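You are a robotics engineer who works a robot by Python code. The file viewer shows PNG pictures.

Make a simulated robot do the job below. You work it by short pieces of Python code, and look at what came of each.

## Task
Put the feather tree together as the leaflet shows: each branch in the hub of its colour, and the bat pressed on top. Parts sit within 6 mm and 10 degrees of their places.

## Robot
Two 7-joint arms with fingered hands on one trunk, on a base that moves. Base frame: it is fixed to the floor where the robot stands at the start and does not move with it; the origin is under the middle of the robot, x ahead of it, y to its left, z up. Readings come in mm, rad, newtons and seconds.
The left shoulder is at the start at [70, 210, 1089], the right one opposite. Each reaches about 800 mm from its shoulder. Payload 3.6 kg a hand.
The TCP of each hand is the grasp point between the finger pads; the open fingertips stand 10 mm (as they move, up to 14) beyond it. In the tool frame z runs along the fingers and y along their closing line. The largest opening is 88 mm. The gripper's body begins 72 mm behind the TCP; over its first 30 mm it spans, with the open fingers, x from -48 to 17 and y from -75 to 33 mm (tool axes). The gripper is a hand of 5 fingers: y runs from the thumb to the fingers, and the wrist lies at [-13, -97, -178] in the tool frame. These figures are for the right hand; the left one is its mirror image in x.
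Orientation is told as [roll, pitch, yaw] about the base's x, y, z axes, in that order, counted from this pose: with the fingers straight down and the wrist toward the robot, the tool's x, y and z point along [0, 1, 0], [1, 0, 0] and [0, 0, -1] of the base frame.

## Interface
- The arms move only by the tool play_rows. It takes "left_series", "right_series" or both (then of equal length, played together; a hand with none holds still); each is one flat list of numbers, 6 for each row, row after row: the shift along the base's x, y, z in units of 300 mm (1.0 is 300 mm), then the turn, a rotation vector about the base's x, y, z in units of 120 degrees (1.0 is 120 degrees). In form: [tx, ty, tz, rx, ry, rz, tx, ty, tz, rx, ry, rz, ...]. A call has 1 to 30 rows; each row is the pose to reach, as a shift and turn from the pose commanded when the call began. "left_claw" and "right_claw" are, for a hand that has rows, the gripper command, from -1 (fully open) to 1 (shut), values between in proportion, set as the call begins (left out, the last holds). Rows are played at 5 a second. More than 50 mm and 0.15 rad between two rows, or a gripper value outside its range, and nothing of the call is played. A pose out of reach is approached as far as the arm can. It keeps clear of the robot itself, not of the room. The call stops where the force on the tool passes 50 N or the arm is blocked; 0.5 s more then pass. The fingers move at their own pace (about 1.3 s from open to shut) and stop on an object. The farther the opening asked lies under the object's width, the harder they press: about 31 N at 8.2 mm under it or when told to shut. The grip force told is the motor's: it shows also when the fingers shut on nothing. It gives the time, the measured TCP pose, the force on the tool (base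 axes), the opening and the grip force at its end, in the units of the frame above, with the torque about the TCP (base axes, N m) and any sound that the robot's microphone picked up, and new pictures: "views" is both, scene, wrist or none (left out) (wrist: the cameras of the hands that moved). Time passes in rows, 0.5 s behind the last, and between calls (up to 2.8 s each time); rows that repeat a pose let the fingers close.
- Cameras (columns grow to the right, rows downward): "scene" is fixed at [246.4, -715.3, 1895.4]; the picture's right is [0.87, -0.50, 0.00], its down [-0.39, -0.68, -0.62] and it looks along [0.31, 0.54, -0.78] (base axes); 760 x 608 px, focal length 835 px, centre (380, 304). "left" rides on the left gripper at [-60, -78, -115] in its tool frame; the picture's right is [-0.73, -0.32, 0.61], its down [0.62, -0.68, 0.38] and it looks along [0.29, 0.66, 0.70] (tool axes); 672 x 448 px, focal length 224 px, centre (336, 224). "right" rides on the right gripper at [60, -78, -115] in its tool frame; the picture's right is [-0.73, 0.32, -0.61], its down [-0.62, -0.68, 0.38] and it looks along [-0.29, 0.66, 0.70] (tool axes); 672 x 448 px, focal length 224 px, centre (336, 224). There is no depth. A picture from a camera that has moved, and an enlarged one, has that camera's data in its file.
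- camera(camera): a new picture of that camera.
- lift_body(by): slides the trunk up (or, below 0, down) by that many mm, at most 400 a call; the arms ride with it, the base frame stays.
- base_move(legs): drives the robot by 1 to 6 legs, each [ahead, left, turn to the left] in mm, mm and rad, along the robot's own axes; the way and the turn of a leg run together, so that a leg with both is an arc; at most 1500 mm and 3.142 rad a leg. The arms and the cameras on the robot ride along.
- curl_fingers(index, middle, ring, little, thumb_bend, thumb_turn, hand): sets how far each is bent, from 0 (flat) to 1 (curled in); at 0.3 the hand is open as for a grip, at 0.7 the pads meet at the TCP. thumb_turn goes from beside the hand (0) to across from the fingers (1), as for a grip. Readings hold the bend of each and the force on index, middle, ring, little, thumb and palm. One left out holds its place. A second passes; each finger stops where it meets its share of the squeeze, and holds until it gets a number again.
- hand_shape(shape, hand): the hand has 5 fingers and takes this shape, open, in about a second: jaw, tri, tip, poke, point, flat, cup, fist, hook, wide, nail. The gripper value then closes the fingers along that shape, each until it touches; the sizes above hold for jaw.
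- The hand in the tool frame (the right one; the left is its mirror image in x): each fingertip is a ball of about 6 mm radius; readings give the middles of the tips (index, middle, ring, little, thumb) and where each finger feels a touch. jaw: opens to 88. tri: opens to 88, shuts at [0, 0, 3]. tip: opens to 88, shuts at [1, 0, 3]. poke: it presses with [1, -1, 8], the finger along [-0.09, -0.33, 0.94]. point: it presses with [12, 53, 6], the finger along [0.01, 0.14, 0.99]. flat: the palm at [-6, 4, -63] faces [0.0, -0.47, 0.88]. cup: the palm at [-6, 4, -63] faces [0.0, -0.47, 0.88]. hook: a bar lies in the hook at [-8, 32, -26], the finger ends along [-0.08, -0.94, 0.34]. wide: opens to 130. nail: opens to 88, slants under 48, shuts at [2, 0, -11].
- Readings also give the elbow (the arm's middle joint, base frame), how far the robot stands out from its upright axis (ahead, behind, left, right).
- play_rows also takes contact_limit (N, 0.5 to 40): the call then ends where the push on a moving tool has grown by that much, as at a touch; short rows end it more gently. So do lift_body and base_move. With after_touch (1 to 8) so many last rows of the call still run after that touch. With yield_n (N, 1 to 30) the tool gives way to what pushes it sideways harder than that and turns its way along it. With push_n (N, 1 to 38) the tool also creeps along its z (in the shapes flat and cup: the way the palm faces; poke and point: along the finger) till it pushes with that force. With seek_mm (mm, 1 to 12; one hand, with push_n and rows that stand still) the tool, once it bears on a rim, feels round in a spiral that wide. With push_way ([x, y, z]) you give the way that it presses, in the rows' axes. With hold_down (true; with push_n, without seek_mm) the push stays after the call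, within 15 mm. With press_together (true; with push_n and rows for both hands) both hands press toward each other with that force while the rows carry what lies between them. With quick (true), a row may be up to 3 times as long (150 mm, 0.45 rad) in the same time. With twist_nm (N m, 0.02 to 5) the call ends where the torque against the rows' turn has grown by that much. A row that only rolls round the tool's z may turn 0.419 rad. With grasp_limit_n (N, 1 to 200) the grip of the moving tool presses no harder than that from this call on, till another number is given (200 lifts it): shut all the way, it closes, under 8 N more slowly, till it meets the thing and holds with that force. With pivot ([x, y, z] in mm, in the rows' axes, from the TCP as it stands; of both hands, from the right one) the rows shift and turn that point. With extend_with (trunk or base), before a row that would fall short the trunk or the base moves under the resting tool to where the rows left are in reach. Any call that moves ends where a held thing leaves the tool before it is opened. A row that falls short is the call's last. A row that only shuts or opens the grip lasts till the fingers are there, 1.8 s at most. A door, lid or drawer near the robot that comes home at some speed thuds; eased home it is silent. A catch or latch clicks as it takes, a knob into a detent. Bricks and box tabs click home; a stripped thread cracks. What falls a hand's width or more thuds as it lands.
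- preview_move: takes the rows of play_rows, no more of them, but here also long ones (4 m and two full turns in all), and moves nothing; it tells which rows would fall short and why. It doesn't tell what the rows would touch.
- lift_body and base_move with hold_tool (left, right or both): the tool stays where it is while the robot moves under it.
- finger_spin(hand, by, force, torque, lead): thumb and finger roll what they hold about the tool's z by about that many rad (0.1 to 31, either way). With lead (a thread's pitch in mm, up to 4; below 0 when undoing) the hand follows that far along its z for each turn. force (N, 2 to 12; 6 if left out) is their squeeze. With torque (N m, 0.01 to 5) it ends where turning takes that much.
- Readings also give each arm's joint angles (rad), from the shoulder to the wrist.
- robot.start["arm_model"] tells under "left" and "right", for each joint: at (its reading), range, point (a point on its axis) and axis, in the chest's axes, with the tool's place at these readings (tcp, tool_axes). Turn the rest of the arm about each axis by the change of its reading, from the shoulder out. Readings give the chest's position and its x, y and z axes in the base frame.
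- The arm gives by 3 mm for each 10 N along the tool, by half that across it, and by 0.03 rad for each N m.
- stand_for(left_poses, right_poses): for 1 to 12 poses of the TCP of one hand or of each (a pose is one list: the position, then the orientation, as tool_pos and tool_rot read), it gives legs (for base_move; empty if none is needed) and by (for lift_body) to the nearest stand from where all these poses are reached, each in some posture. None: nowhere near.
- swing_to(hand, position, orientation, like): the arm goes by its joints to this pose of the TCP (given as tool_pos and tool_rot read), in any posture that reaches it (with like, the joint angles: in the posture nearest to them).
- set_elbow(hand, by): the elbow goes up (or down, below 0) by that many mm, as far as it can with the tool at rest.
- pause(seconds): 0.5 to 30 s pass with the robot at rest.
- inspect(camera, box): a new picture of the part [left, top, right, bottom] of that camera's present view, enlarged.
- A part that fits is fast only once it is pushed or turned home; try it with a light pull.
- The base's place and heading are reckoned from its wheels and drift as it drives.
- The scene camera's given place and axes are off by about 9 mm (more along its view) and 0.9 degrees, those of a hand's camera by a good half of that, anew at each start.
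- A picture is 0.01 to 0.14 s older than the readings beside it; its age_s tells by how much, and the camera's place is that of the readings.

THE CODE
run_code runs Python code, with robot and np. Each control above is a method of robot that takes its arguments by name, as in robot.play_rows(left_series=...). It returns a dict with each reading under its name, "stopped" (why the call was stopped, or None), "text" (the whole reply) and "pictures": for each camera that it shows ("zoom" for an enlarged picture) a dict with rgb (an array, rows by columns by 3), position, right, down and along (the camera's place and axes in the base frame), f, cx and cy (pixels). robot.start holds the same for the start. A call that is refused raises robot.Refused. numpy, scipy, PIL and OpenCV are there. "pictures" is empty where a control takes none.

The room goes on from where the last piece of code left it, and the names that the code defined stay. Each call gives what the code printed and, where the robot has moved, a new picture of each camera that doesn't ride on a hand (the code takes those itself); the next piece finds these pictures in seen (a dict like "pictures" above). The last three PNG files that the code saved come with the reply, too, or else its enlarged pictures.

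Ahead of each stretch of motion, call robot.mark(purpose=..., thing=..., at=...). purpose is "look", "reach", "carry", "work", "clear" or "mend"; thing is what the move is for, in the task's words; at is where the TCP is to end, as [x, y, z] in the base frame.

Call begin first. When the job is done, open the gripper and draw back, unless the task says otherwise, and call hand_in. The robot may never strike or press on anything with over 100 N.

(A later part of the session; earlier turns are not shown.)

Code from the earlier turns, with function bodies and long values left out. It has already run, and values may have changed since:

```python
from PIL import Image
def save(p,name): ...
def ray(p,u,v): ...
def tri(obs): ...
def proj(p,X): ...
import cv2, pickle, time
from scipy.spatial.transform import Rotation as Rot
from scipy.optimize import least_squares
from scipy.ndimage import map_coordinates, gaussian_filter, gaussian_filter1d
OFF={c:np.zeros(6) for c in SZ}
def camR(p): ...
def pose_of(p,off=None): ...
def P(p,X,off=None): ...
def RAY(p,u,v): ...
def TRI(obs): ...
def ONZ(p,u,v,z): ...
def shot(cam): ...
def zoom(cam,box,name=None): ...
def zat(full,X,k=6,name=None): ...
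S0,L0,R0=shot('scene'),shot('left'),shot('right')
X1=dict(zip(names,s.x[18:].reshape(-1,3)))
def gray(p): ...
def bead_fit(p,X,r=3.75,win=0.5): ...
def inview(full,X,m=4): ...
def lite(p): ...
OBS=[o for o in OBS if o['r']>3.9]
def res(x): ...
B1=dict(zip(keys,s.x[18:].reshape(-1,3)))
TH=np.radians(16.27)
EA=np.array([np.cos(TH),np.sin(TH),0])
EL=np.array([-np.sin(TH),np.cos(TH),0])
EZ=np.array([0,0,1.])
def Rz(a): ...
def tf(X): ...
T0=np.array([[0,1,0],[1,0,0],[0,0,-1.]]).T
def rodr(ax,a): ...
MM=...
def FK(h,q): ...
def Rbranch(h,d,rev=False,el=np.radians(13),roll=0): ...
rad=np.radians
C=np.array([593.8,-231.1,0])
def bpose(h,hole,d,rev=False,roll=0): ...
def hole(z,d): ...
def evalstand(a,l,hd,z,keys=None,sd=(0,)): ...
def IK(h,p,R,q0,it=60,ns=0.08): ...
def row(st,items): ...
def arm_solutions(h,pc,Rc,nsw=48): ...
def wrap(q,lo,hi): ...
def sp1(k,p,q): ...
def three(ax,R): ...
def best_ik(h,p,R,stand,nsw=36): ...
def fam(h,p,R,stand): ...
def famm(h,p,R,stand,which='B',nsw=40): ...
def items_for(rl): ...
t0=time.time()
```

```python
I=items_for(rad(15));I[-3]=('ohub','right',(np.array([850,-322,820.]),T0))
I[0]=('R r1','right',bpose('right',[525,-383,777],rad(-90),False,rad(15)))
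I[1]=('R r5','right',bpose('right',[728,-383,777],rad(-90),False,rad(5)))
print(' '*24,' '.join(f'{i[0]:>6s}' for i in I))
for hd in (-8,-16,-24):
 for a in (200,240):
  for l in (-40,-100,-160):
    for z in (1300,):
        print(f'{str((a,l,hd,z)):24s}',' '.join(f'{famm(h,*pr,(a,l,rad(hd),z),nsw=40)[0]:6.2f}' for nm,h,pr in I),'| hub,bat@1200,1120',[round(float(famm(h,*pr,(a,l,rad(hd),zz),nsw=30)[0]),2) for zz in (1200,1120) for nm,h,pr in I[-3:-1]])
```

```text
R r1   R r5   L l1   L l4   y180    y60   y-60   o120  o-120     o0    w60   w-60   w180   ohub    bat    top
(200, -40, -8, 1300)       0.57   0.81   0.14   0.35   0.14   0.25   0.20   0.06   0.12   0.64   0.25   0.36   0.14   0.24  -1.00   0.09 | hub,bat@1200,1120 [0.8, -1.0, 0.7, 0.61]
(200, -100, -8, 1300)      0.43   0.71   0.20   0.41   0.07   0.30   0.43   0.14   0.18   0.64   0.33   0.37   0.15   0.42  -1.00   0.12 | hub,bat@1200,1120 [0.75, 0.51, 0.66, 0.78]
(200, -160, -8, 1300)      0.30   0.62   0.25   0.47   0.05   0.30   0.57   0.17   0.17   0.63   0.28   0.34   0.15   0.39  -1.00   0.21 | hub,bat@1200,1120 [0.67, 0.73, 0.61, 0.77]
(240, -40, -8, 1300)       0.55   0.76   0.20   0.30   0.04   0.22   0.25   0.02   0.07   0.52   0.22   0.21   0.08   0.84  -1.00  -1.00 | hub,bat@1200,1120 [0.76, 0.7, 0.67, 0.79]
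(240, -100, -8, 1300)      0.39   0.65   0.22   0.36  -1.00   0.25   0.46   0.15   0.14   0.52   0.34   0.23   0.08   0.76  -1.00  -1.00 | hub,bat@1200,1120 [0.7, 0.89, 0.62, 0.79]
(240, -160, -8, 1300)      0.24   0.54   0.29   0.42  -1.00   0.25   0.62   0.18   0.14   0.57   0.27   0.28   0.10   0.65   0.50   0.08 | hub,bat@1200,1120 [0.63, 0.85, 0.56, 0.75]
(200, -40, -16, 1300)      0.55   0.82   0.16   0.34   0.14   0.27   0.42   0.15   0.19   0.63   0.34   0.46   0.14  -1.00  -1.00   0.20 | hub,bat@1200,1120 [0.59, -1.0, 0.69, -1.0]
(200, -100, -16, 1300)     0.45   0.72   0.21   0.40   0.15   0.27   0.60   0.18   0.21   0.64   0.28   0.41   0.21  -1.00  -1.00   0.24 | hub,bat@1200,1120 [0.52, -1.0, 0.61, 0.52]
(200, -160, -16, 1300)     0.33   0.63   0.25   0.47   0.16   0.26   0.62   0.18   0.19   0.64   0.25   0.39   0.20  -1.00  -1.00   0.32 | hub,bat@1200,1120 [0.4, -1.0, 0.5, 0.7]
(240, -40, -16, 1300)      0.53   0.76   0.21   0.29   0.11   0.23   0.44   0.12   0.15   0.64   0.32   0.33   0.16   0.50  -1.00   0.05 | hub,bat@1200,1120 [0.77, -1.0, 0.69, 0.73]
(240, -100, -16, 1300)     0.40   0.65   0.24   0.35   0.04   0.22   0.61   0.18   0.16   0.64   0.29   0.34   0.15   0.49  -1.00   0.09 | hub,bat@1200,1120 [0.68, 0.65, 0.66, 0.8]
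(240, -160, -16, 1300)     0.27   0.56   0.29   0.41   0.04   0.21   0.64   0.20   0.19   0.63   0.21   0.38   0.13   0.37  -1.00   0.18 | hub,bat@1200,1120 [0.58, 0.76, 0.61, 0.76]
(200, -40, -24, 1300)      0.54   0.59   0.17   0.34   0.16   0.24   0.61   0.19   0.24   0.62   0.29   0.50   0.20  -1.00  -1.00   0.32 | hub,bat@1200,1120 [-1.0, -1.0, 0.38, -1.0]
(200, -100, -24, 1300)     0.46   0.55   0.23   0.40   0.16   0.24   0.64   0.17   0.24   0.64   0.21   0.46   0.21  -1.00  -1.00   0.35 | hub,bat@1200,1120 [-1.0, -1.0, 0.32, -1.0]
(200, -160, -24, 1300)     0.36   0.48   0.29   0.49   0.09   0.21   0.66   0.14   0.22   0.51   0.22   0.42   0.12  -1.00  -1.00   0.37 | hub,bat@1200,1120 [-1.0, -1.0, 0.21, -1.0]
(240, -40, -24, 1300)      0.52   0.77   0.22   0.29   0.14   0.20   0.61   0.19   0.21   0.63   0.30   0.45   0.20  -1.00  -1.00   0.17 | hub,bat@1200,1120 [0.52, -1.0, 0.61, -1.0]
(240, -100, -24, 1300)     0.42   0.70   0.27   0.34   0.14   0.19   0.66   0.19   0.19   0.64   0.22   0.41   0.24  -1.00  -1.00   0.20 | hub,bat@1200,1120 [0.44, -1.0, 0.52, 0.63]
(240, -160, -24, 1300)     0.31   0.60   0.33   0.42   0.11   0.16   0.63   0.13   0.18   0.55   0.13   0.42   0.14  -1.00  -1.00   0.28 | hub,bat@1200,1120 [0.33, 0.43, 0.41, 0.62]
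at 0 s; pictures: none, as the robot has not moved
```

```python
from PIL import ImageDraw
def colimg(p):
    if 'c' not in p: p['c']=np.stack([gaussian_filter(np.sqrt(p['rgb'][...,i].astype(float)+4),0.8) for i in range(3)],0)
    return p['c']
def lite(p):return {k:v for k,v in p.items() if k not in('rgb','g','c')}
def seg(a,b,n=8,m=0.15):
    t=np.linspace(m,1-m,n)[:,None];a=np.asarray(a,float);b=np.asarray(b,float)
    return np.stack([a+(b-a)*t,np.tile((b-a)/np.linalg.norm(b-a),(n,1))],1)
def circ(c,r,n=48,a0=0,a1=2*np.pi):
    t=np.linspace(a0,a1,n,endpoint=False);u=np.c_[np.cos(t),np.sin(t),0*t];v=np.c_[-np.sin(t),np.cos(t),0*t]
    return np.stack([np.asarray(c)+r*u,v],1)
def poly(pts,n=6,m=0.2):return np.concatenate([seg(pts[i],pts[(i+1)%len(pts)],n,m) for i in range(len(pts))])
def find_edges(p,E,wmm,thr=0.12):
    """E: n x 2 x 3 (point, tangent). gives index, found pixel, normal"""
    c=colimg(p);uv=P(p,E[:,0]);tg=P(p,E[:,0]+0.2*E[:,1])-uv;tg/=np.linalg.norm(tg,axis=1)[:,None]+1e-9;n=np.c_[-tg[:,1],tg[:,0]]
    t,R=pose_of(p);sc=p['f']/np.median((E[:,0]-t)@R[:,2]);w=max(2.0,wmm*sc);s=np.arange(-np.ceil(w)-1.5,np.ceil(w)+1.6,0.5)
    I=0
    for o in (-1.5,0,1.5):
        q=uv[:,None]+s[None,:,None]*n[:,None]+o*tg[:,None]
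        I=I+np.stack([map_coordinates(c[i],[q[...,1]-.5,q[...,0]-.5],order=1,mode='nearest') for i in range(3)],-1)/3
    G=np.linalg.norm(np.gradient(gaussian_filter1d(I,1.2,axis=1),0.5,axis=1),axis=2)
    Gw=G*np.exp(-0.5*(s/(w*1.2))**2);j=Gw[:,2:-2].argmax(1)+2;ii=np.arange(len(j))
    for _ in range(2):j=np.clip(j+np.stack([G[ii,j-1],G[ii,j],G[ii,j+1]],1).argmax(1)-1,1,len(s)-2)
    y0,y1,y2=G[ii,j-1],G[ii,j],G[ii,j+1];dj=np.clip(.5*(y0-y2)/np.minimum(y0-2*y1+y2,-1e-9),-.5,.5)
    H,W=c.shape[1:];ok=(y1>thr)&(y1>=y0)&(y1>=y2)&(uv[:,0]>w+2)&(uv[:,0]<W-w-2)&(uv[:,1]>w+2)&(uv[:,1]<H-w-2)
    f=uv+n*(s[j]+dj*.5)[:,None]
    return np.where(ok)[0],f[ok],n[ok],sc
def efit(model,x0,pics,sig=None,wins=(1.5,0.8,0.5,0.35),prior=None,verbose=True,extra=None):
    x=np.array(x0,float);xp=np.array(x0 if prior is None else prior,float)
    for w in wins:
        M=[find_edges(p,model(x,p),w) for p in pics]
        def r(x):
            out=[(((P(p,model(x,p)[i,0])-f)*n).sum(1)/sc)/0.1 for p,(i,f,n,sc) in zip(pics,M)]
            if sig is not None:out.append((x-xp)/sig)
            if extra is not None:out.append(extra(x))
            return np.concatenate(out)
        s=least_squares(r,x,loss='cauchy',f_scale=max(1,w*2.5),x_scale='jac');x=s.x
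    k=0;info=[]
    for p,(i,f,n,sc) in zip(pics,M):
        e=s.fun[k:k+len(i)]*.1;k+=len(i);info.append(f"{p['cam']} {int((np.abs(e)<.2).sum())}/{len(model(x,p))} med {np.median(np.abs(e)) if len(e) else -1:.2f}")
    if verbose:print('; '.join(info))
    return x
def overlay(p,E,name=None,k=1,crop=None,colr=(0,255,0)):
    uv=P(p,E[:,0] if E.ndim==3 else E);im=Image.fromarray(p['rgb'])
    if crop:
        c=(uv.min(0)+uv.max(0))/2;h=max((uv.max(0)-uv.min(0)).max()/2*crop,30);b=[int(c[0]-h),int(c[1]-h),int(c[0]-h)+int(2*h),int(c[1]-h)+int(2*h)]
        im=im.crop(b);k=500/im.size[0];uv=uv-b[:2]
    im=im.resize((int(round(im.size[0]*k)),int(round(im.size[1]*k))),Image.BICUBIC);d=ImageDraw.Draw(im)
    for u,v in uv*k:d.rectangle([u-1,v-1,u,v],fill=colr)
    if name:im.save(name)
    return im
def sheet(ims,name):
    W=sum(i.size[0] for i in ims);H=max(i.size[1] for i in ims);o=Image.new('RGB',(W,H));x=0
    for i in ims:o.paste(i,(x,0));x+=i.size[0]
    o.save(name)
def hub_model(x,p=None):
    cx,cy,z,ph,R,rh,s=x[:7];c=np.array([cx,cy,z]);E=[circ(c,R,60)]
    for k in range(3):
        M=Rz(ph+k*2*np.pi/3);E.append(poly([c+M@[rh+a*s/2,b*s/2,0] for a,b in[(-1,-1),(1,-1),(1,1),(-1,1)]]))
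    return np.concatenate(E)
cY=np.mean([X1[k] for k in ['yh_A','yh_B','yh_C']],0)
PY=[zat(f,cY) for f in (S0,L0,R0)]
hY=efit(hub_model,[*cY,rad(198),27.5,17.5,7],PY);print(hY,np.degrees(hY[3]),tf(hY[:3]))
sheet([overlay(p,hub_model(hY),crop=1.2) for p in PY],'z1.png')
cO=np.array([905.8,-70.5,830]);cW=np.mean([X1[k] for k in ['w_h1','w_h2','w_h3']],0)
PO_=[zat(f,cO-[0,0,20]) for f in (S0,L0,R0)];PW=[zat(f,cW-[0,0,20]) for f in (S0,L0,R0)]
hO=efit(hub_model,[*cO,rad(15),*hY[4:]],PO_);print(hO,np.degrees(hO[3]),tf(hO[:3]))
hW=efit(hub_model,[*cW,rad(196),*hY[4:]],PW);print(hW,np.degrees(hW[3]),tf(hW[:3]))
sheet([overlay(p,hub_model(hO),crop=2.8) for p in PO_],'z2.png');sheet([overlay(p,hub_model(hW),crop=2.8) for p in PW],'z3.png')
```

```text
scene 99/132 med 0.11; left 111/132 med 0.05; right 84/132 med 0.15
[635.08 -55.39 857.1    3.46  26.38  17.15   6.41] 198.46452535590896 [ 594.12 -231.1   857.1 ]
scene 124/132 med 0.08; left 102/132 med 0.08; right 69/132 med 0.12
[905.71 -70.77 829.96   0.28  26.26  17.27   6.27] 16.182719313617316 [ 849.61 -321.69  829.96]
scene 123/132 med 0.08; left 112/132 med 0.06; right 112/132 med 0.06
[ 926.92 -143.75  830.02    3.43   26.36   17.24    6.24] 196.31807338923588 [ 849.52 -397.68  830.02]
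at 0 s; pictures: z1.png, z2.png, z3.png
```

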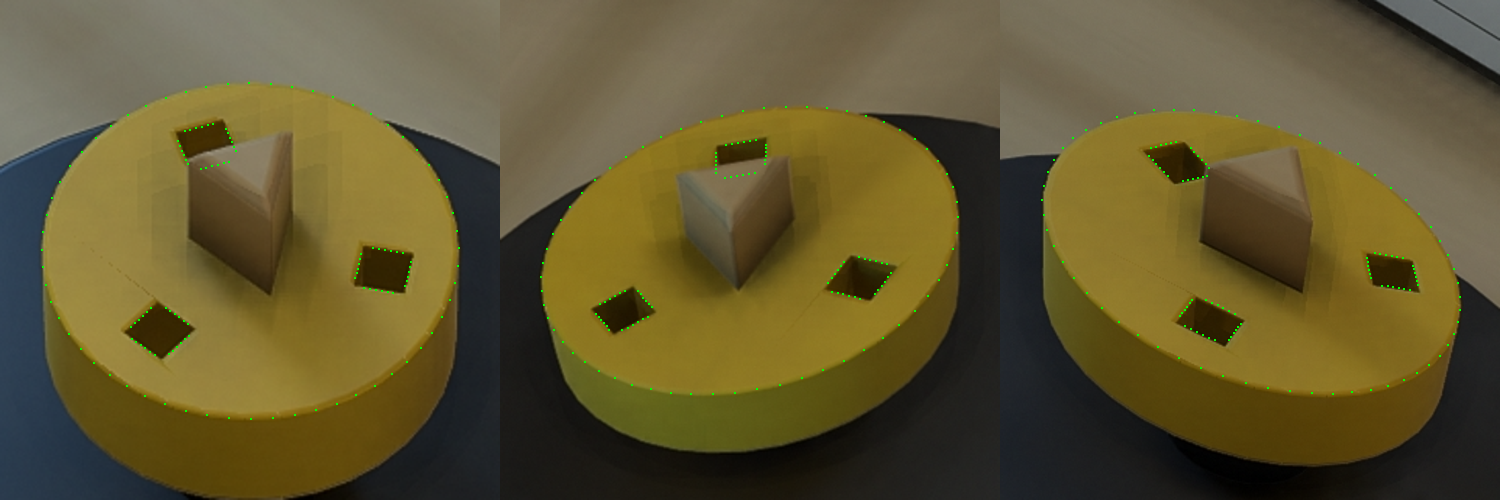

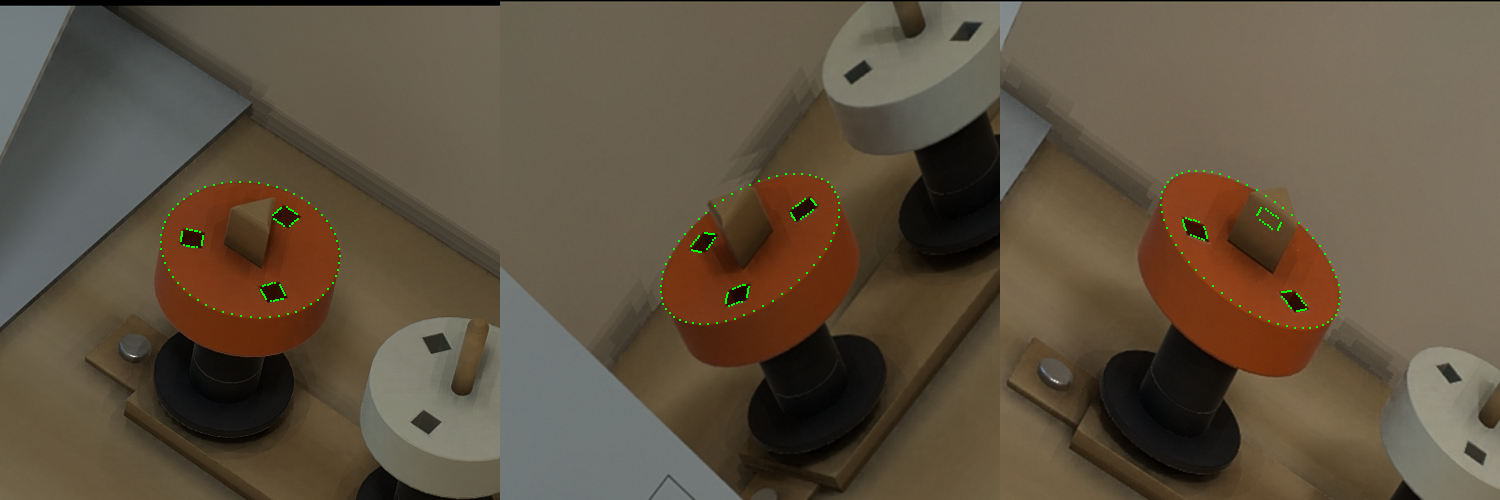

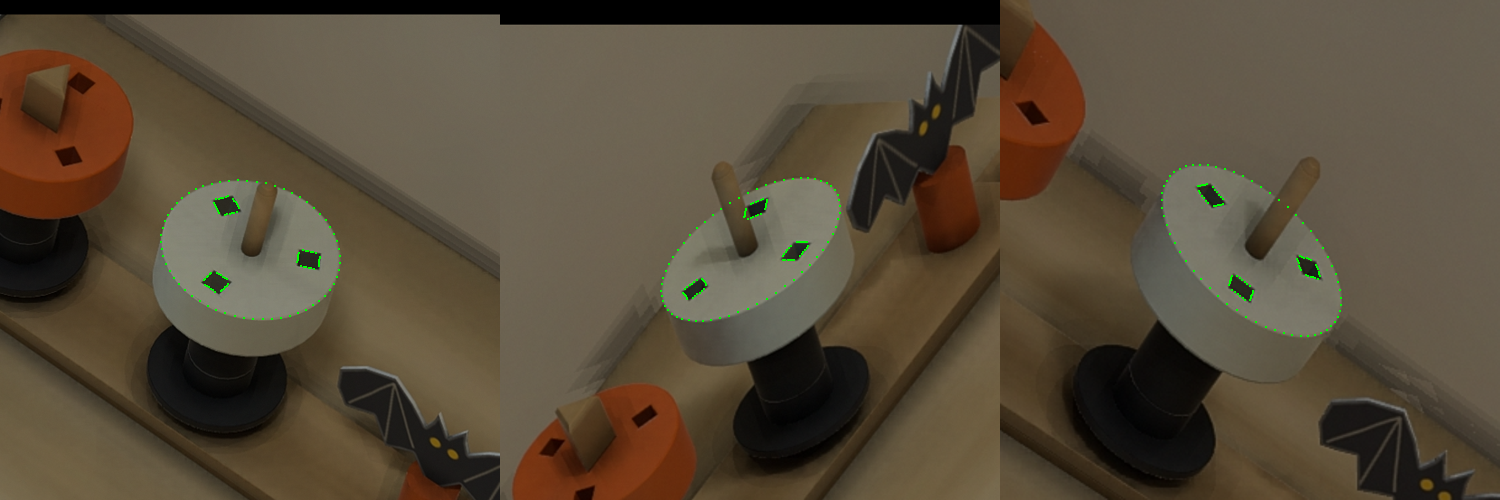

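```python
def ft(a,l,z):return a*EA+l*EL+z*EZ
def box_edges(c0,M,lo,hi,eye,skip=(),n=8,m=0.12):
    """visible edges of a box lo..hi in the frame (c0,M); always gives the same count, hidden ones far off"""
    e=(np.asarray(eye)-c0)@M;out=[]
    for ax in range(3):
        o1,o2=(ax+1)%3,(ax+2)%3
        for s1 in (0,1):
            for s2 in (0,1):
                v1=(e[o1]>hi[o1]) if s1 else (e[o1]<lo[o1]);v2=(e[o2]>hi[o2]) if s2 else (e[o2]<lo[o2])
                key={o1:s1,o2:s2}
                if not(v1 or v2) or any(all(key.get(a)==b for a,b in sk.items()) for sk in skip):continue
                a=np.zeros(3);a[o1]=(lo,hi)[s1][o1];a[o2]=(lo,hi)[s2][o2];b=a.copy();a[ax]=lo[ax];b[ax]=hi[ax]
                out.append(seg(c0+M@a,c0+M@b,n,m))
    return np.concatenate(out)
def eye(p):return pose_of(p)[0]
PB={}
for b,a,l,d in [('r1',525.2,-383,-90),('r2',576,-383,-90),('r3',626.7,-383,-90),('l2',581,23,90)]:
    h0=ft(a,l,777);dd=rad(d)+TH
    pics=[zat(f,h0+Rz(dd)@[15,0,3]) for f in ((S0,L0,R0) if b[0]=='r' else (S0,L0))];PB[b]=pics
    def bar(x,p):
        M=Rz(x[3])@rodr([0,1,0],-x[4]);return box_edges(x[:3],M,[-x[5]/2,-x[5]/2,-x[6]],[19,x[5]/2,0],eye(p),skip=[{0:1}])
    x=efit(bar,[*(h0+[0,0,5.6]),dd,0,5.6,5.6],pics,wins=(1.2,.7,.4,.3));M=Rz(x[3])
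    print(b,tf(x[:3]),np.degrees(x[3:5])-[16.27,0],x[5:],[ (B1[k]-x[:3])@Rz(dd) for k in B1 if k[0]==b])
    if b in('r1','r3','l2'):sheet([overlay(p,bar(x,p),crop=2.2) for p in pics],{'r1':'z1.png','r3':'z2.png','l2':'z3.png'}[b])
```

```text
scene 35/40 med 0.05; left 42/56 med 0.05; right 37/56 med 0.14
r1 [ 525.43 -382.6   782.86] [-88.5   -3.78] [5.43 6.01] [array([59.33, -0.19,  9.75])]
scene 33/40 med 0.09; left 45/56 med 0.08; right 32/56 med 0.16
r2 [ 575.98 -382.73  783.04] [-88.07  -3.5 ] [5.61 6.23] [array([85.85, -0.02, 15.56]), array([ 69.31, -19.34,  13.8 ]), array([69.27, 19.22, 13.79])]
scene 30/40 med 0.07; left 41/56 med 0.08; right 26/56 med 0.22
r3 [ 626.78 -382.76  783.05] [-88.61  -2.74] [5.59 6.32] [array([110.37,  -0.12,  21.16]), array([ 86.9 , -19.45,  17.88]), array([86.94, 19.11, 17.81])]
Traceback (most recent call last):
  File "code23", line 23, in <module>
    x=efit(bar,[*(h0+[0,0,5.6]),dd,0,5.6,5.6],pics,wins=(1.2,.7,.4,.3));M=Rz(x[3])
  File "code22", line 38, in efit
    s=least_squares(r,x,loss='cauchy',f_scale=max(1,w*2.5),x_scale='jac');x=s.x
  File "code22", line 34, in r
    out=[(((P(p,model(x,p)[i,0])-f)*n).sum(1)/sc)/0.1 for p,(i,f,n,sc) in zip(pics,M)]
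                ~~~~~~~~~~^^^^^
IndexError: index 48 is out of bounds for axis 0 with size 48
at 0 s; pictures: z1.png, z2.png
```

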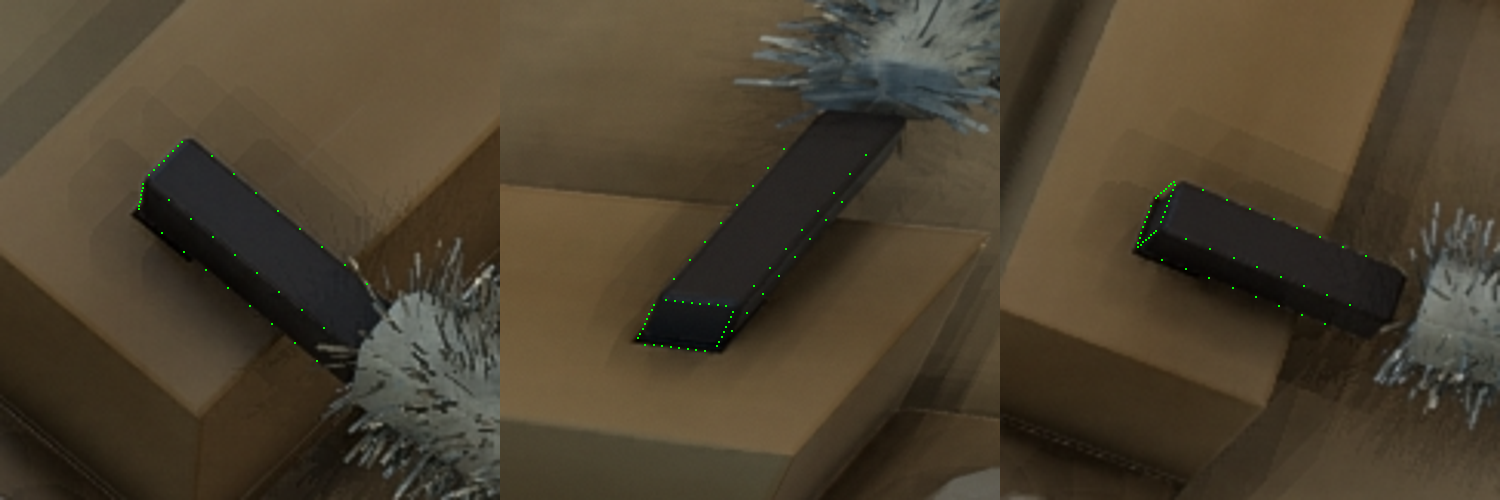

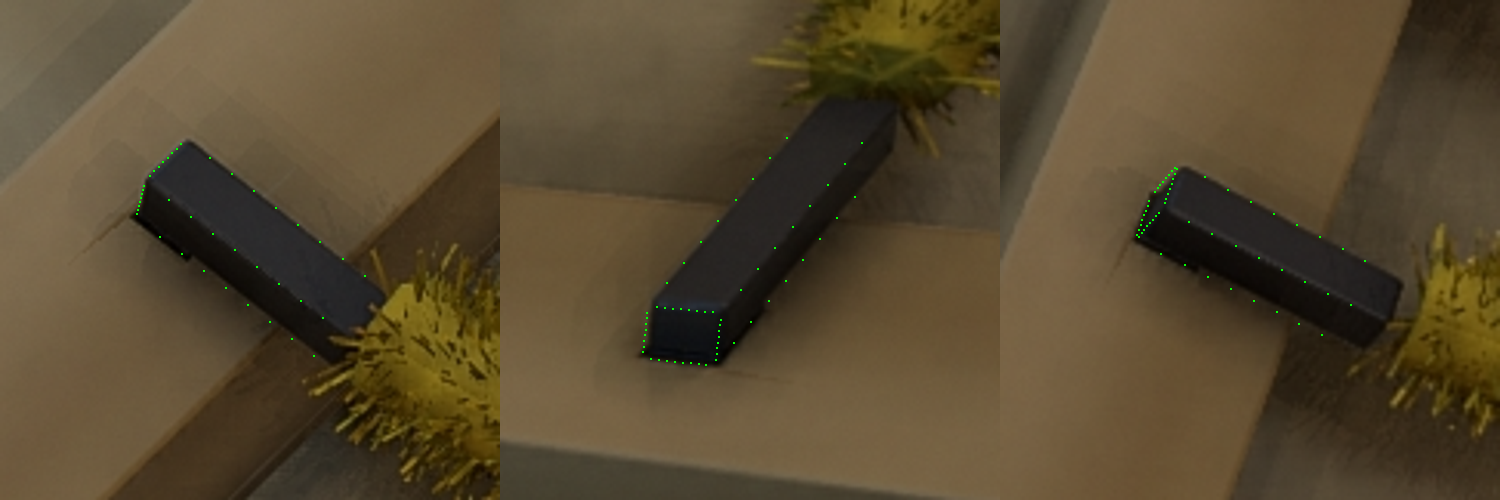

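```python
def arc_near(c,r,p,n=30,half=1.35,far=False):
    e=eye(p)-c;a=np.arctan2(e[1],e[0])+(np.pi if far else 0);return circ(c,r,n,a-half,a+half)
def scan_z(pics,c,r,zs,**kw):
    out=[]
    for z in zs:
        sc=0
        for p in pics:
            E=arc_near(np.r_[c[:2],z],r,p,**kw);uv=P(p,E[:,0]);cc=colimg(p)
            G=np.sqrt(sum(np.hypot(*np.gradient(cc[i]))**2 for i in range(3))) if 'G' not in p else p['G'];p['G']=G
            sc+=np.median(map_coordinates(G,[uv[:,1]-.5,uv[:,0]-.5],order=1))
        out.append(sc)
    return np.array(out)
def peaks(zs,v,n=5):
    i=[k for k in range(1,len(v)-1) if v[k]>v[k-1] and v[k]>=v[k+1]];i.sort(key=lambda k:-v[k]);return [(round(float(zs[k]),1),round(float(v[k]),2)) for k in i[:n]]
def lite(p):return {k:v for k,v in p.items() if k not in('rgb','g','c','G')}
zs=np.arange(750,860,.25)
print('Y rim',peaks(zs,scan_z(PY,hY,26.3,zs)));print('O rim',peaks(zs,scan_z(PO_,hO,26.3,zs)));print('W rim',peaks(zs,scan_z(PW,hW,26.3,zs)))
for r in (20,21,21.5,22,23):print('flange',r,peaks(zs,scan_z(PW,hW,r,zs),3),peaks(zs,scan_z(PO_,hO,r,zs),3))
for r in (9,10,10.5,11,12):print('stem',r,peaks(zs,scan_z(PW,hW,r,zs),3))
cB=ft(849.6,-473.6,785);PBat=[zat(f,cB) for f in (S0,L0,R0)]
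sheet([overlay(p,np.array([cB+[0,0,z] for z in range(-30,41,5)]),crop=2.2) for p in PBat],'z1.png')
sheet([overlay(p,np.array([np.r_[hW[:2],z] for z in range(755,866,5)]),crop=1.2) for p in PW],'z2.png')
sheet([overlay(p,np.array([np.r_[hY[:2],z] for z in range(857,880,2)]),crop=3) for p in PY],'z3.png')
```

```text
Y rim [(838.8, 6.27), (857.0, 2.9), (828.2, 0.37), (826.5, 0.31), (825.2, 0.27)]
O rim [(811.8, 4.55), (829.8, 1.74), (766.5, 1.43), (770.8, 1.21), (768.5, 0.95)]
W rim [(812.0, 3.63), (829.5, 2.55), (770.8, 1.37), (766.5, 1.23), (765.0, 1.01)]
flange 20 [(761.2, 2.17), (765.0, 2.15), (806.5, 1.9)] [(764.8, 2.59), (761.0, 2.13), (806.2, 1.86)]
flange 21 [(766.0, 2.78), (762.0, 1.81), (761.2, 1.8)] [(765.8, 3.13), (807.0, 2.1), (761.5, 1.96)]
flange 21.5 [(766.5, 2.61), (761.5, 1.87), (805.2, 1.75)] [(766.5, 2.86), (807.5, 2.26), (761.8, 1.96)]
flange 22 [(767.2, 2.3), (762.2, 1.89), (806.0, 1.83)] [(767.0, 2.48), (807.8, 2.29), (762.2, 1.97)]
flange 23 [(807.2, 2.53), (768.0, 2.0), (763.2, 1.84)] [(808.5, 2.65), (763.2, 1.94), (768.0, 1.9)]
stem 9 [(797.8, 2.89), (799.0, 2.77), (751.8, 1.72)]
stem 10 [(798.5, 2.73), (799.8, 2.63), (751.0, 2.35)]
stem 10.5 [(799.0, 2.78), (800.0, 2.65), (751.5, 2.27)]
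stem 11 [(799.2, 2.57), (800.2, 2.56), (751.8, 2.19)]
stem 12 [(801.0, 2.6), (800.0, 2.58), (752.5, 2.22)]
at 0 s; pictures: z1.png, z2.png, z3.png
```

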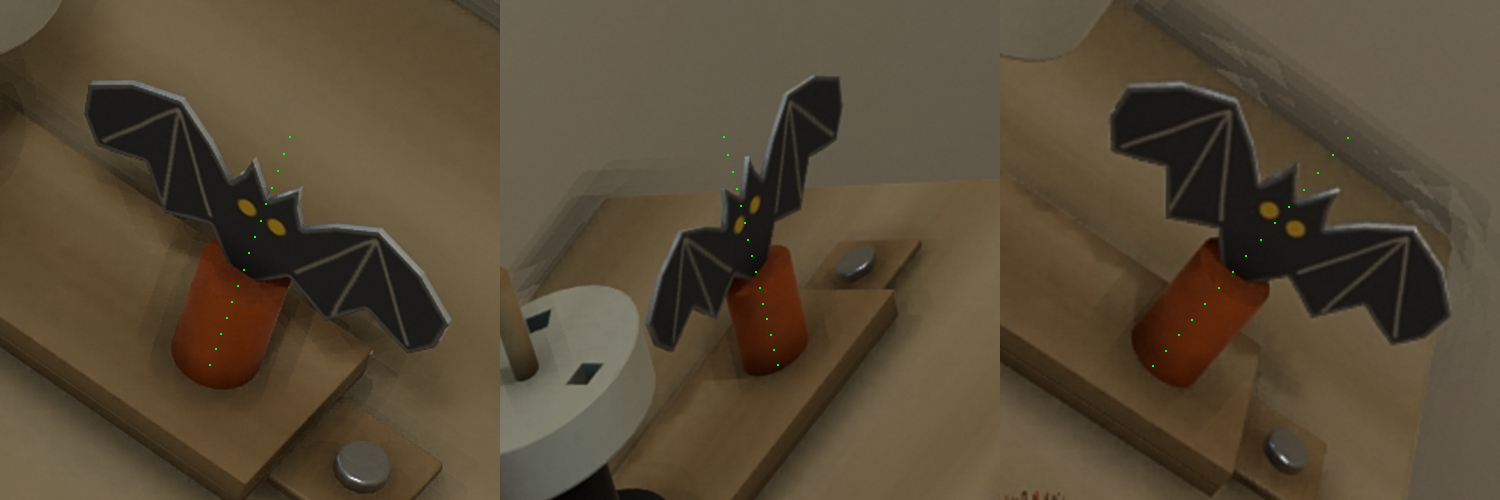

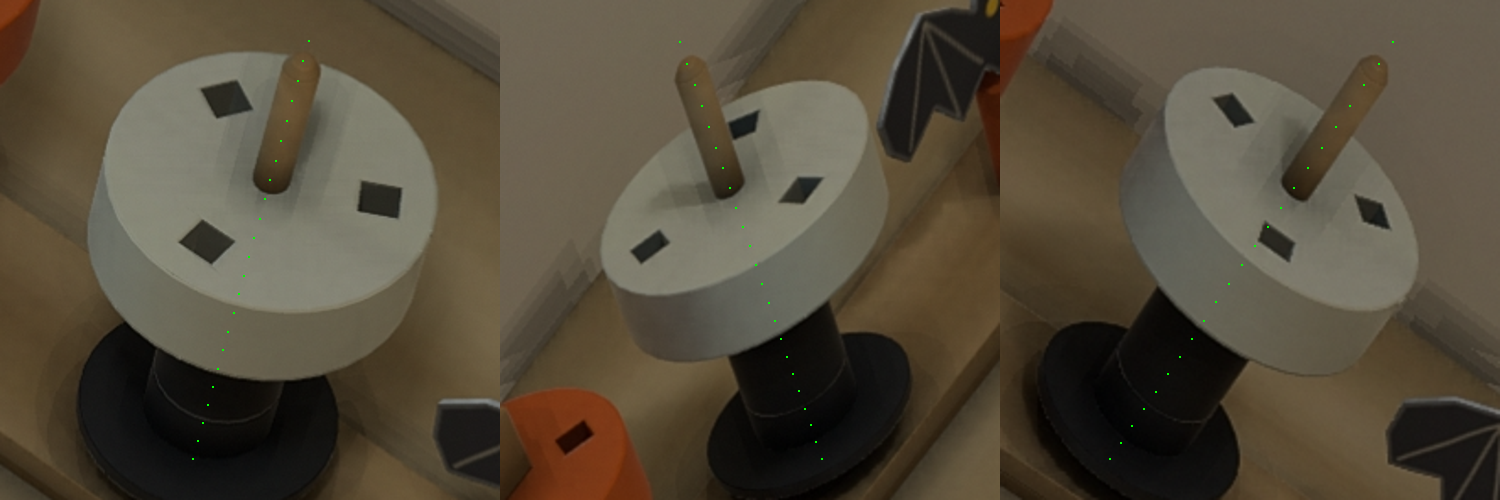

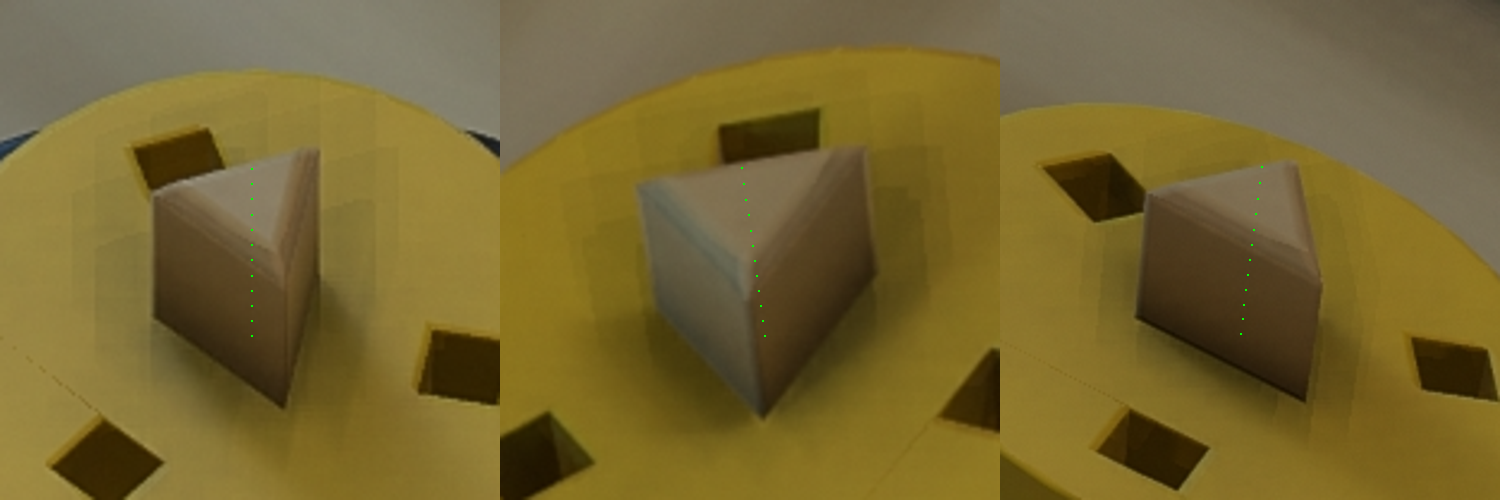

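```python
def show(r,keys=('tool_pos','tool_rot','force','ft_torque','grip_width','grasp_force','joint angles'),hands=('left','right')):
    print('t',r.get('clock'),'stopped:',r['stopped'],'| chest',r.get('chest position'),r.get('robot x, y, heading'))
    for h in hands:print(' ',h,'; '.join(f"{k} {r.get(h+'_'+k)}" for k in keys))
robot.mark(purpose='reach',thing='yellow branch',at=[724,-325,1233])
r=robot.lift_body(by=190);show(r)
r=robot.base_move(legs=[[228,-48,0]]);print(r['text']);last=r
```

```text
t 2.7 stopped: None | chest [2.7, -0.8, 1278.1] [-1.0, 1.0, 0.002]
  left tool_pos [518.1, 148.1, 1282.6]; tool_rot [0.003, 0.002, 0.0]; force [0.9, -0.1, -0.5]; ft_torque [-0.02, -0.01, -0.02]; grip_width 87.6; grasp_force 0.1; joint angles [2.171, 0.782, -1.717, 1.89, 1.484, -1.412, 1.117]
  right tool_pos [495.9, -277.7, 1230.4]; tool_rot [0.0, 0.002, -0.001]; force [-0.8, 0.1, 0.0]; ft_torque [-0.03, 0.02, 0.0]; grip_width 87.8; grasp_force 0.0; joint angles [-0.309, 2.217, 0.45, 2.047, 1.655, -0.885, 0.888]
clock: 5.5
left_tool_pos: [750.8, 96.5, 1283.9]
left_tool_rot: [0.001, 0.002, 0.0]
left_force: [-0.1, -0.1, -0.2]
left_ft_torque: [0.04, 0.0, -0.01]
left_grip_width: 87.6
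left_grasp_force: 0.1
left_shape: jaw
left_bend: [0.3, 0.3, 0.3, 0.3, 0.3, 0.97]
left_finger forces: [0.1, 0.1, 0.1, 0.0, 0.1, 0.0]
left_fingertips: [[-5.3, 49.1, 2.5], [8.8, 50.0, 3.2], [22.6, 50.1, 0.4], [35.9, 48.3, -15.8], [0.4, -49.6, 1.3]]
left_joint angles: [2.173, 0.78, -1.716, 1.888, 1.485, -1.414, 1.117]
left_elbow: [501.4, 356.2, 1408.8]
right_tool_pos: [728.5, -327.4, 1232.4]
right_tool_rot: [0.0, 0.001, 0.001]
right_force: [0.0, 0.0, -0.2]
right_ft_torque: [0.0, 0.01, 0.01]
right_grip_width: 87.8
right_grasp_force: 0.0
right_shape: jaw
right_bend: [0.3, 0.3, 0.3, 0.3, 0.3, 0.97]
right_finger forces: [0.1, 0.0, 0.0, 0.0, 0.0, 0.1]
right_fingertips: [[4.6, 49.2, 2.6], [-9.4, 50.1, 3.3], [-23.2, 50.1, -0.1], [-36.1, 48.8, -16.0], [0.5, -49.7, 0.4]]
right_joint angles: [-0.307, 2.218, 0.452, 2.047, 1.658, -0.887, 0.887]
right_elbow: [387.2, -496.3, 1458.1]
trunk travel left (down, up): [-814.0, 126.0]
robot x, y, heading: [228.0, -46.9, 0.003]
stands out: [582.0, 267.0, 472.0, 527.0]
chest position: [233.7, -50.1, 1278.6]
chest axes: [[1.0, 0.0004, -0.0017], [-0.0004, 1.0, 0.0003], [0.0017, -0.0003, 1.0]]
at 6 s; pictures: scene
```

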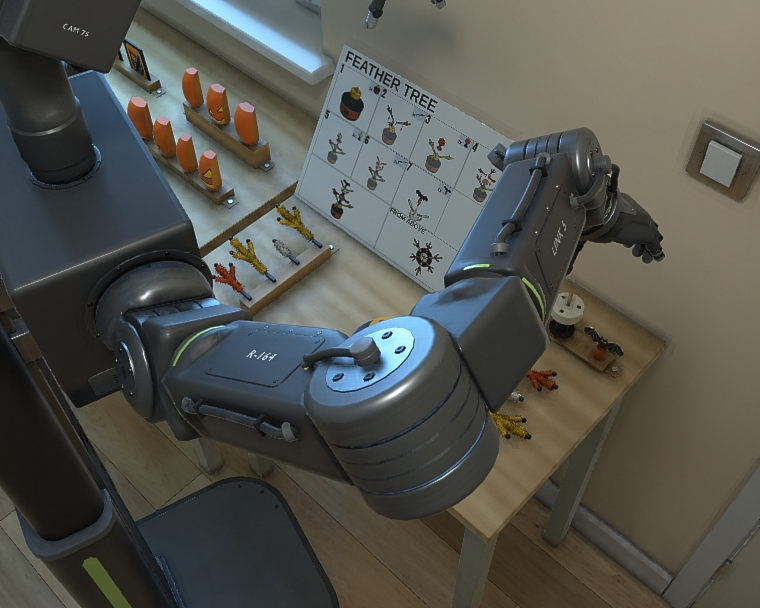

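```python
r=robot.hand_shape(shape='tri',hand='right')
r=robot.hand_shape(shape='tri',hand='left');last=r
show(r,keys=('tool_pos','tool_rot','grip_width','bend','fingertips'))
S1,L1,R1=shot('scene'),shot('left'),shot('right')
save(L1,'z1.png');save(R1,'z2.png');zoom('scene',[580,170,690,280],'z3.png')
```

```text
t 7.3 stopped: None | chest [234.6, -50.3, 1279.3] [228.0, -46.9, 0.003]
  left tool_pos [750.9, 97.6, 1283.5]; tool_rot [0.003, 0.002, 0.0]; grip_width 86.3; bend [0.31, 0.3, 0.92, 0.92, 0.3, 0.97]; fingertips [[-6.4, 48.7, 1.7], [6.6, 50.6, 2.6], [20.7, -7.1, -41.9], [31.2, -6.1, -46.8], [0.4, -49.6, 1.3]]
  right tool_pos [727.9, -326.9, 1232.6]; tool_rot [0.0, 0.001, 0.001]; grip_width 86.2; bend [0.31, 0.3, 0.95, 0.96, 0.3, 0.97]; fingertips [[6.9, 48.9, 2.3], [-6.9, 49.8, 2.7], [-21.2, -6.4, -46.5], [-30.2, -7.0, -50.8], [0.5, -49.7, 0.4]]
at 7 s; pictures: scene, z1.png, z2.png, z3.png
```

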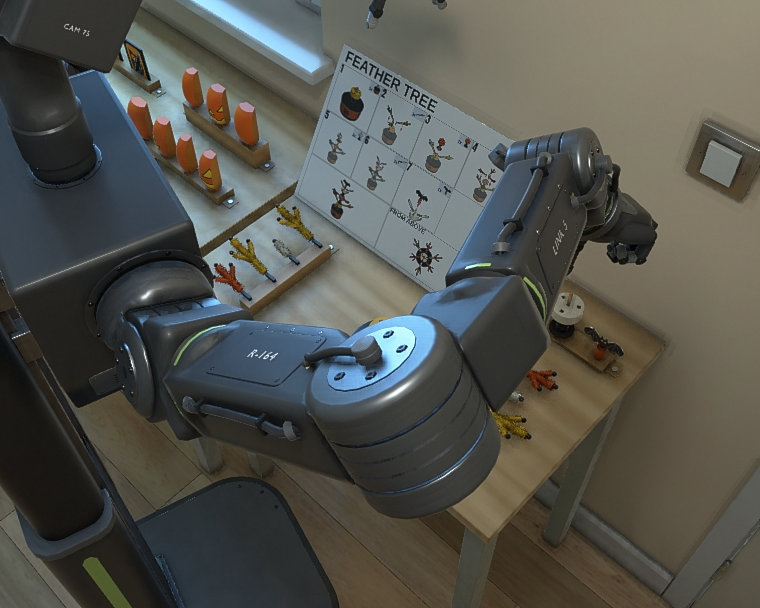

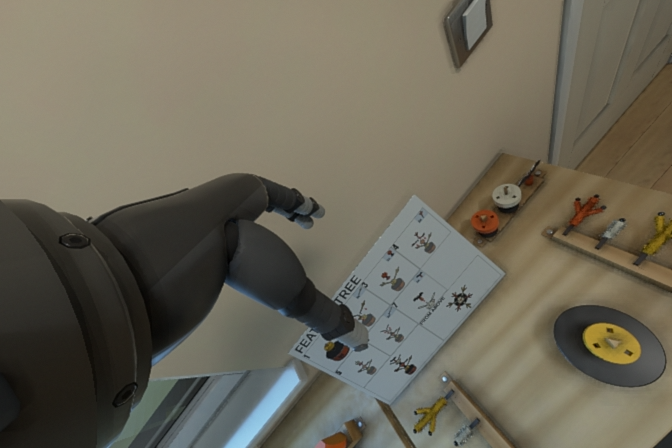

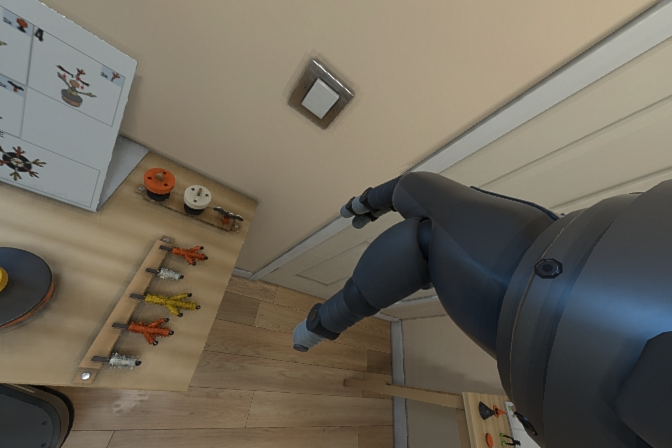

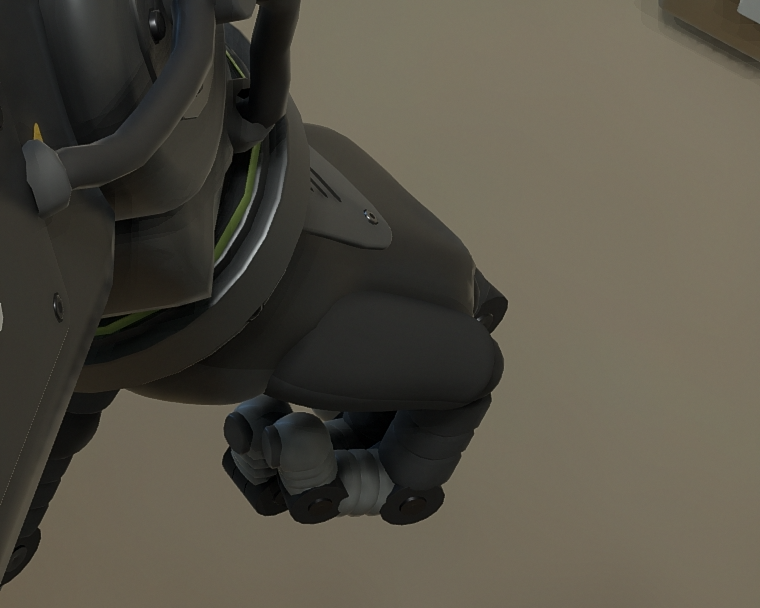

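```python
VP={};VEP={}
def vid(p):return (p['cam'],)+tuple(np.round(p['position'],1))+tuple(np.round(p['along'],4))
def nom_pose(p,o=None):
    o=OFF[p['cam']] if o is None else o
    R=camR(p);return np.array(p['position'],float)+R@o[:3],R@Rot.from_rotvec(o[3:]).as_matrix()
def pose_of(p,off=None):
    if 'pose' in p:return p['pose']
    return VP.get(vid(p)) or nom_pose(p)
LM={k:v.copy() for k,v in B1.items()}
def hub_holes(h):return [h[:3]+Rz(h[3]+k*2*np.pi/3)@[17.2,0,0] for k in range(3)]
HY0=hY[3]
for nm,h in (('Y',hY),('O',hO),('W',hW)):
    LM[nm,'c']=h[:3].copy()
    for k,X in enumerate(hub_holes(h)):LM[nm,k]=X
HYAW={'Y':hY[3],'O':hO[3],'W':hW[3]}
def sq(c,yaw,s,n=6):M=Rz(yaw);return poly([c+M@[a*s/2,b*s/2,0] for a,b in[(-1,-1),(1,-1),(1,1),(-1,1)]],n)
def hole_obs(p,c,yaw,w0=1.2):
    m=lambda x,p=None:sq(c+[x[0],x[1],0],yaw,x[2])
    try:x=efit(m,[0,0,6.35],[p],sig=np.array([9,9,.2]),wins=(w0,.7,.4),verbose=False)
    except Exception as e:return None
    i,f,n,sc=find_edges(p,m(x),.3,thr=.3);q=(np.abs(((P(p,m(x)[i,0])-f)*n).sum(1))<max(.15*sc,.5)).sum()/24
    return P(p,c+[x[0],x[1],0]),q,x
def add_hub(p,nm,verbose=False):
    n=0
    for k in range(3):
        o=hole_obs(p,LM[nm,k],HYAW[nm]+k*2*np.pi/3)
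        if verbose:print(p['cam'],nm,k,o)
        if o and o[1]>=.85:OBS.append(dict(p=lite(p),k=(nm,k),uv=o[0]));n+=1
    return n
for nm,pp in (('Y',PY),('O',PO_),('W',PW)):
    print(nm,[add_hub(p,nm) for p in pp])
for p in (L0,R0):VEP[vid(p)]=0
def pnp(p,obs,prior=(3,0.01)):
    """obs: (picture, X, uv); solves this view's pose and stores it"""
    t0,R0_=pose_of(p)
    def mk(x):return t0+x[:3],R0_@Rot.from_rotvec(x[3:]).as_matrix()
    def r(x):
        ps=mk(x);return np.concatenate([(P({**lite(q),'pose':ps},X)-uv)/.3 for q,X,uv in obs]+[x[:3]/prior[0],x[3:]/prior[1]])
    s=least_squares(r,np.zeros(6),loss='soft_l1',x_scale='jac');VP[vid(p)]=mk(s.x);return s.x,np.median(np.abs(s.fun[:-6]))*.3
def bead_search(p,X,rng=8):
    """coarse search for a dark disc near the projection of X; gives a 3D point on that ray"""
    g=gray(p);t,R=pose_of(p);D=np.linalg.norm(X-t);c=(X-t)/D;e1=np.cross(c,R[:,1]);e1/=np.linalg.norm(e1);e2=np.cross(c,e1)
    s=np.arange(-rng,rng+.01,.5);G=np.stack(np.meshgrid(s,s),-1).reshape(-1,2);th=np.linspace(0,2*np.pi,32,endpoint=False);u=np.cos(th)[:,None]*e1+np.sin(th)[:,None]*e2
    cen=X+G[:,:1]*e1+G[:,1:]*e2
    def val(r):uv=P(p,cen[:,None]+r*u);return map_coordinates(g,[uv[...,1]-.5,uv[...,0]-.5],order=1,mode='nearest')
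    sc=np.clip(val(4.7)-val(3.3),-.3,.4).mean(1);i=sc.argmax();return cen[i],sc[i]
def add_beads(full,ks,rng=3,verbose=False):
    obs=[]
    for k in ks:
        X=LM[k]
        if not inview(full,X,8):continue
        D=np.linalg.norm(X-eye(full));p=zat(full,X,k=6 if D>90 else 4);Xs,sc=bead_search(p,X,rng)
        f=bead_fit(p,Xs,4.0,0.3) if sc>.12 else None
        if verbose:print(k,round(sc,2),None if f is None else (f[0]-P(p,X),round(f[1],2),round(f[2],2)))
        if f and f[2]>.6 and abs(f[1]-4.02)<.16:OBS.append(dict(p=lite(p),k=k,uv=f[0]));obs.append((p,X,f[0]))
    return obs
BE=list(B1)
for full in (L1,R1):
    VEP[vid(full)]=1
    obs=add_beads(full,BE,8,True);print(pnp(full,obs))
    for nm in 'YOW':
        if inview(full,LM[nm,'c'],10):print(nm,add_hub(zat(full,LM[nm,'c']),nm))
```

```text
Y [2, 2, 3]
O [3, 2, 2]
W [3, 2, 3]
('l4', 0) 0.4 (array([10.79,  5.76]), np.float64(4.0), np.float64(0.83))
('l4', 1) 0.4 (array([8.92, 3.47]), np.float64(3.99), np.float64(0.85))
('l4', 2) 0.4 (array([8.46, 3.18]), np.float64(3.99), np.float64(0.85))
('r3', 2) 0.4 (array([ 8.02, -1.72]), np.float64(4.0), np.float64(0.76))
('r4', 0) 0.4 (array([ 8.26, -1.36]), np.float64(3.88), np.float64(0.82))
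('r5', 0) 0.4 (array([ 5.98, -0.61]), np.float64(4.0), np.float64(0.82))
('r5', 1) 0.4 (array([ 7.04, -0.79]), np.float64(3.99), np.float64(0.85))
('r5', 2) 0.4 (array([ 5.79, -0.45]), np.float64(4.01), np.float64(0.89))
(array([-0.97,  0.92,  0.9 ,  0.  , -0.  ,  0.  ]), np.float64(0.21256057147206778))
Y 3
O 3
W 2
('r1', 0) 0.4 (array([ 4.98, -2.94]), np.float64(4.05), np.float64(0.99))
('r2', 0) 0.4 (array([ 3.38, -2.29]), np.float64(4.03), np.float64(0.89))
('r2', 1) 0.39 (array([ 4.05, -2.63]), np.float64(4.04), np.float64(0.94))
('r2', 2) 0.39 (array([ 3.59, -2.05]), np.float64(4.01), np.float64(0.92))
('r3', 0) 0.39 (array([ 2.44, -1.85]), np.float64(4.0), np.float64(0.99))
('r3', 1) 0.39 (array([ 3.18, -2.19]), np.float64(4.05), np.float64(0.9))
('r3', 2) 0.39 (array([ 2.54, -1.66]), np.float64(4.01), np.float64(0.94))
('r4', 0) 0.4 (array([ 2.33, -0.96]), np.float64(4.0), np.float64(1.0))
('r5', 0) 0.36 (array([ 1.69, -1.07]), np.float64(3.96), np.float64(0.9))
('r5', 1) 0.37 (array([ 1.98, -0.83]), np.float64(3.98), np.float64(0.94))
('r5', 2) 0.4 (array([ 1.81, -0.83]), np.float64(4.0), np.float64(0.94))
(array([-0.45, -0.43,  0.96, -0.  , -0.  ,  0.  ]), np.float64(0.0861812476408943))
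O 2
W 3
at 7 s; pictures: 138_zoom.png, 139_zoom.png, 140_zoom.png
```

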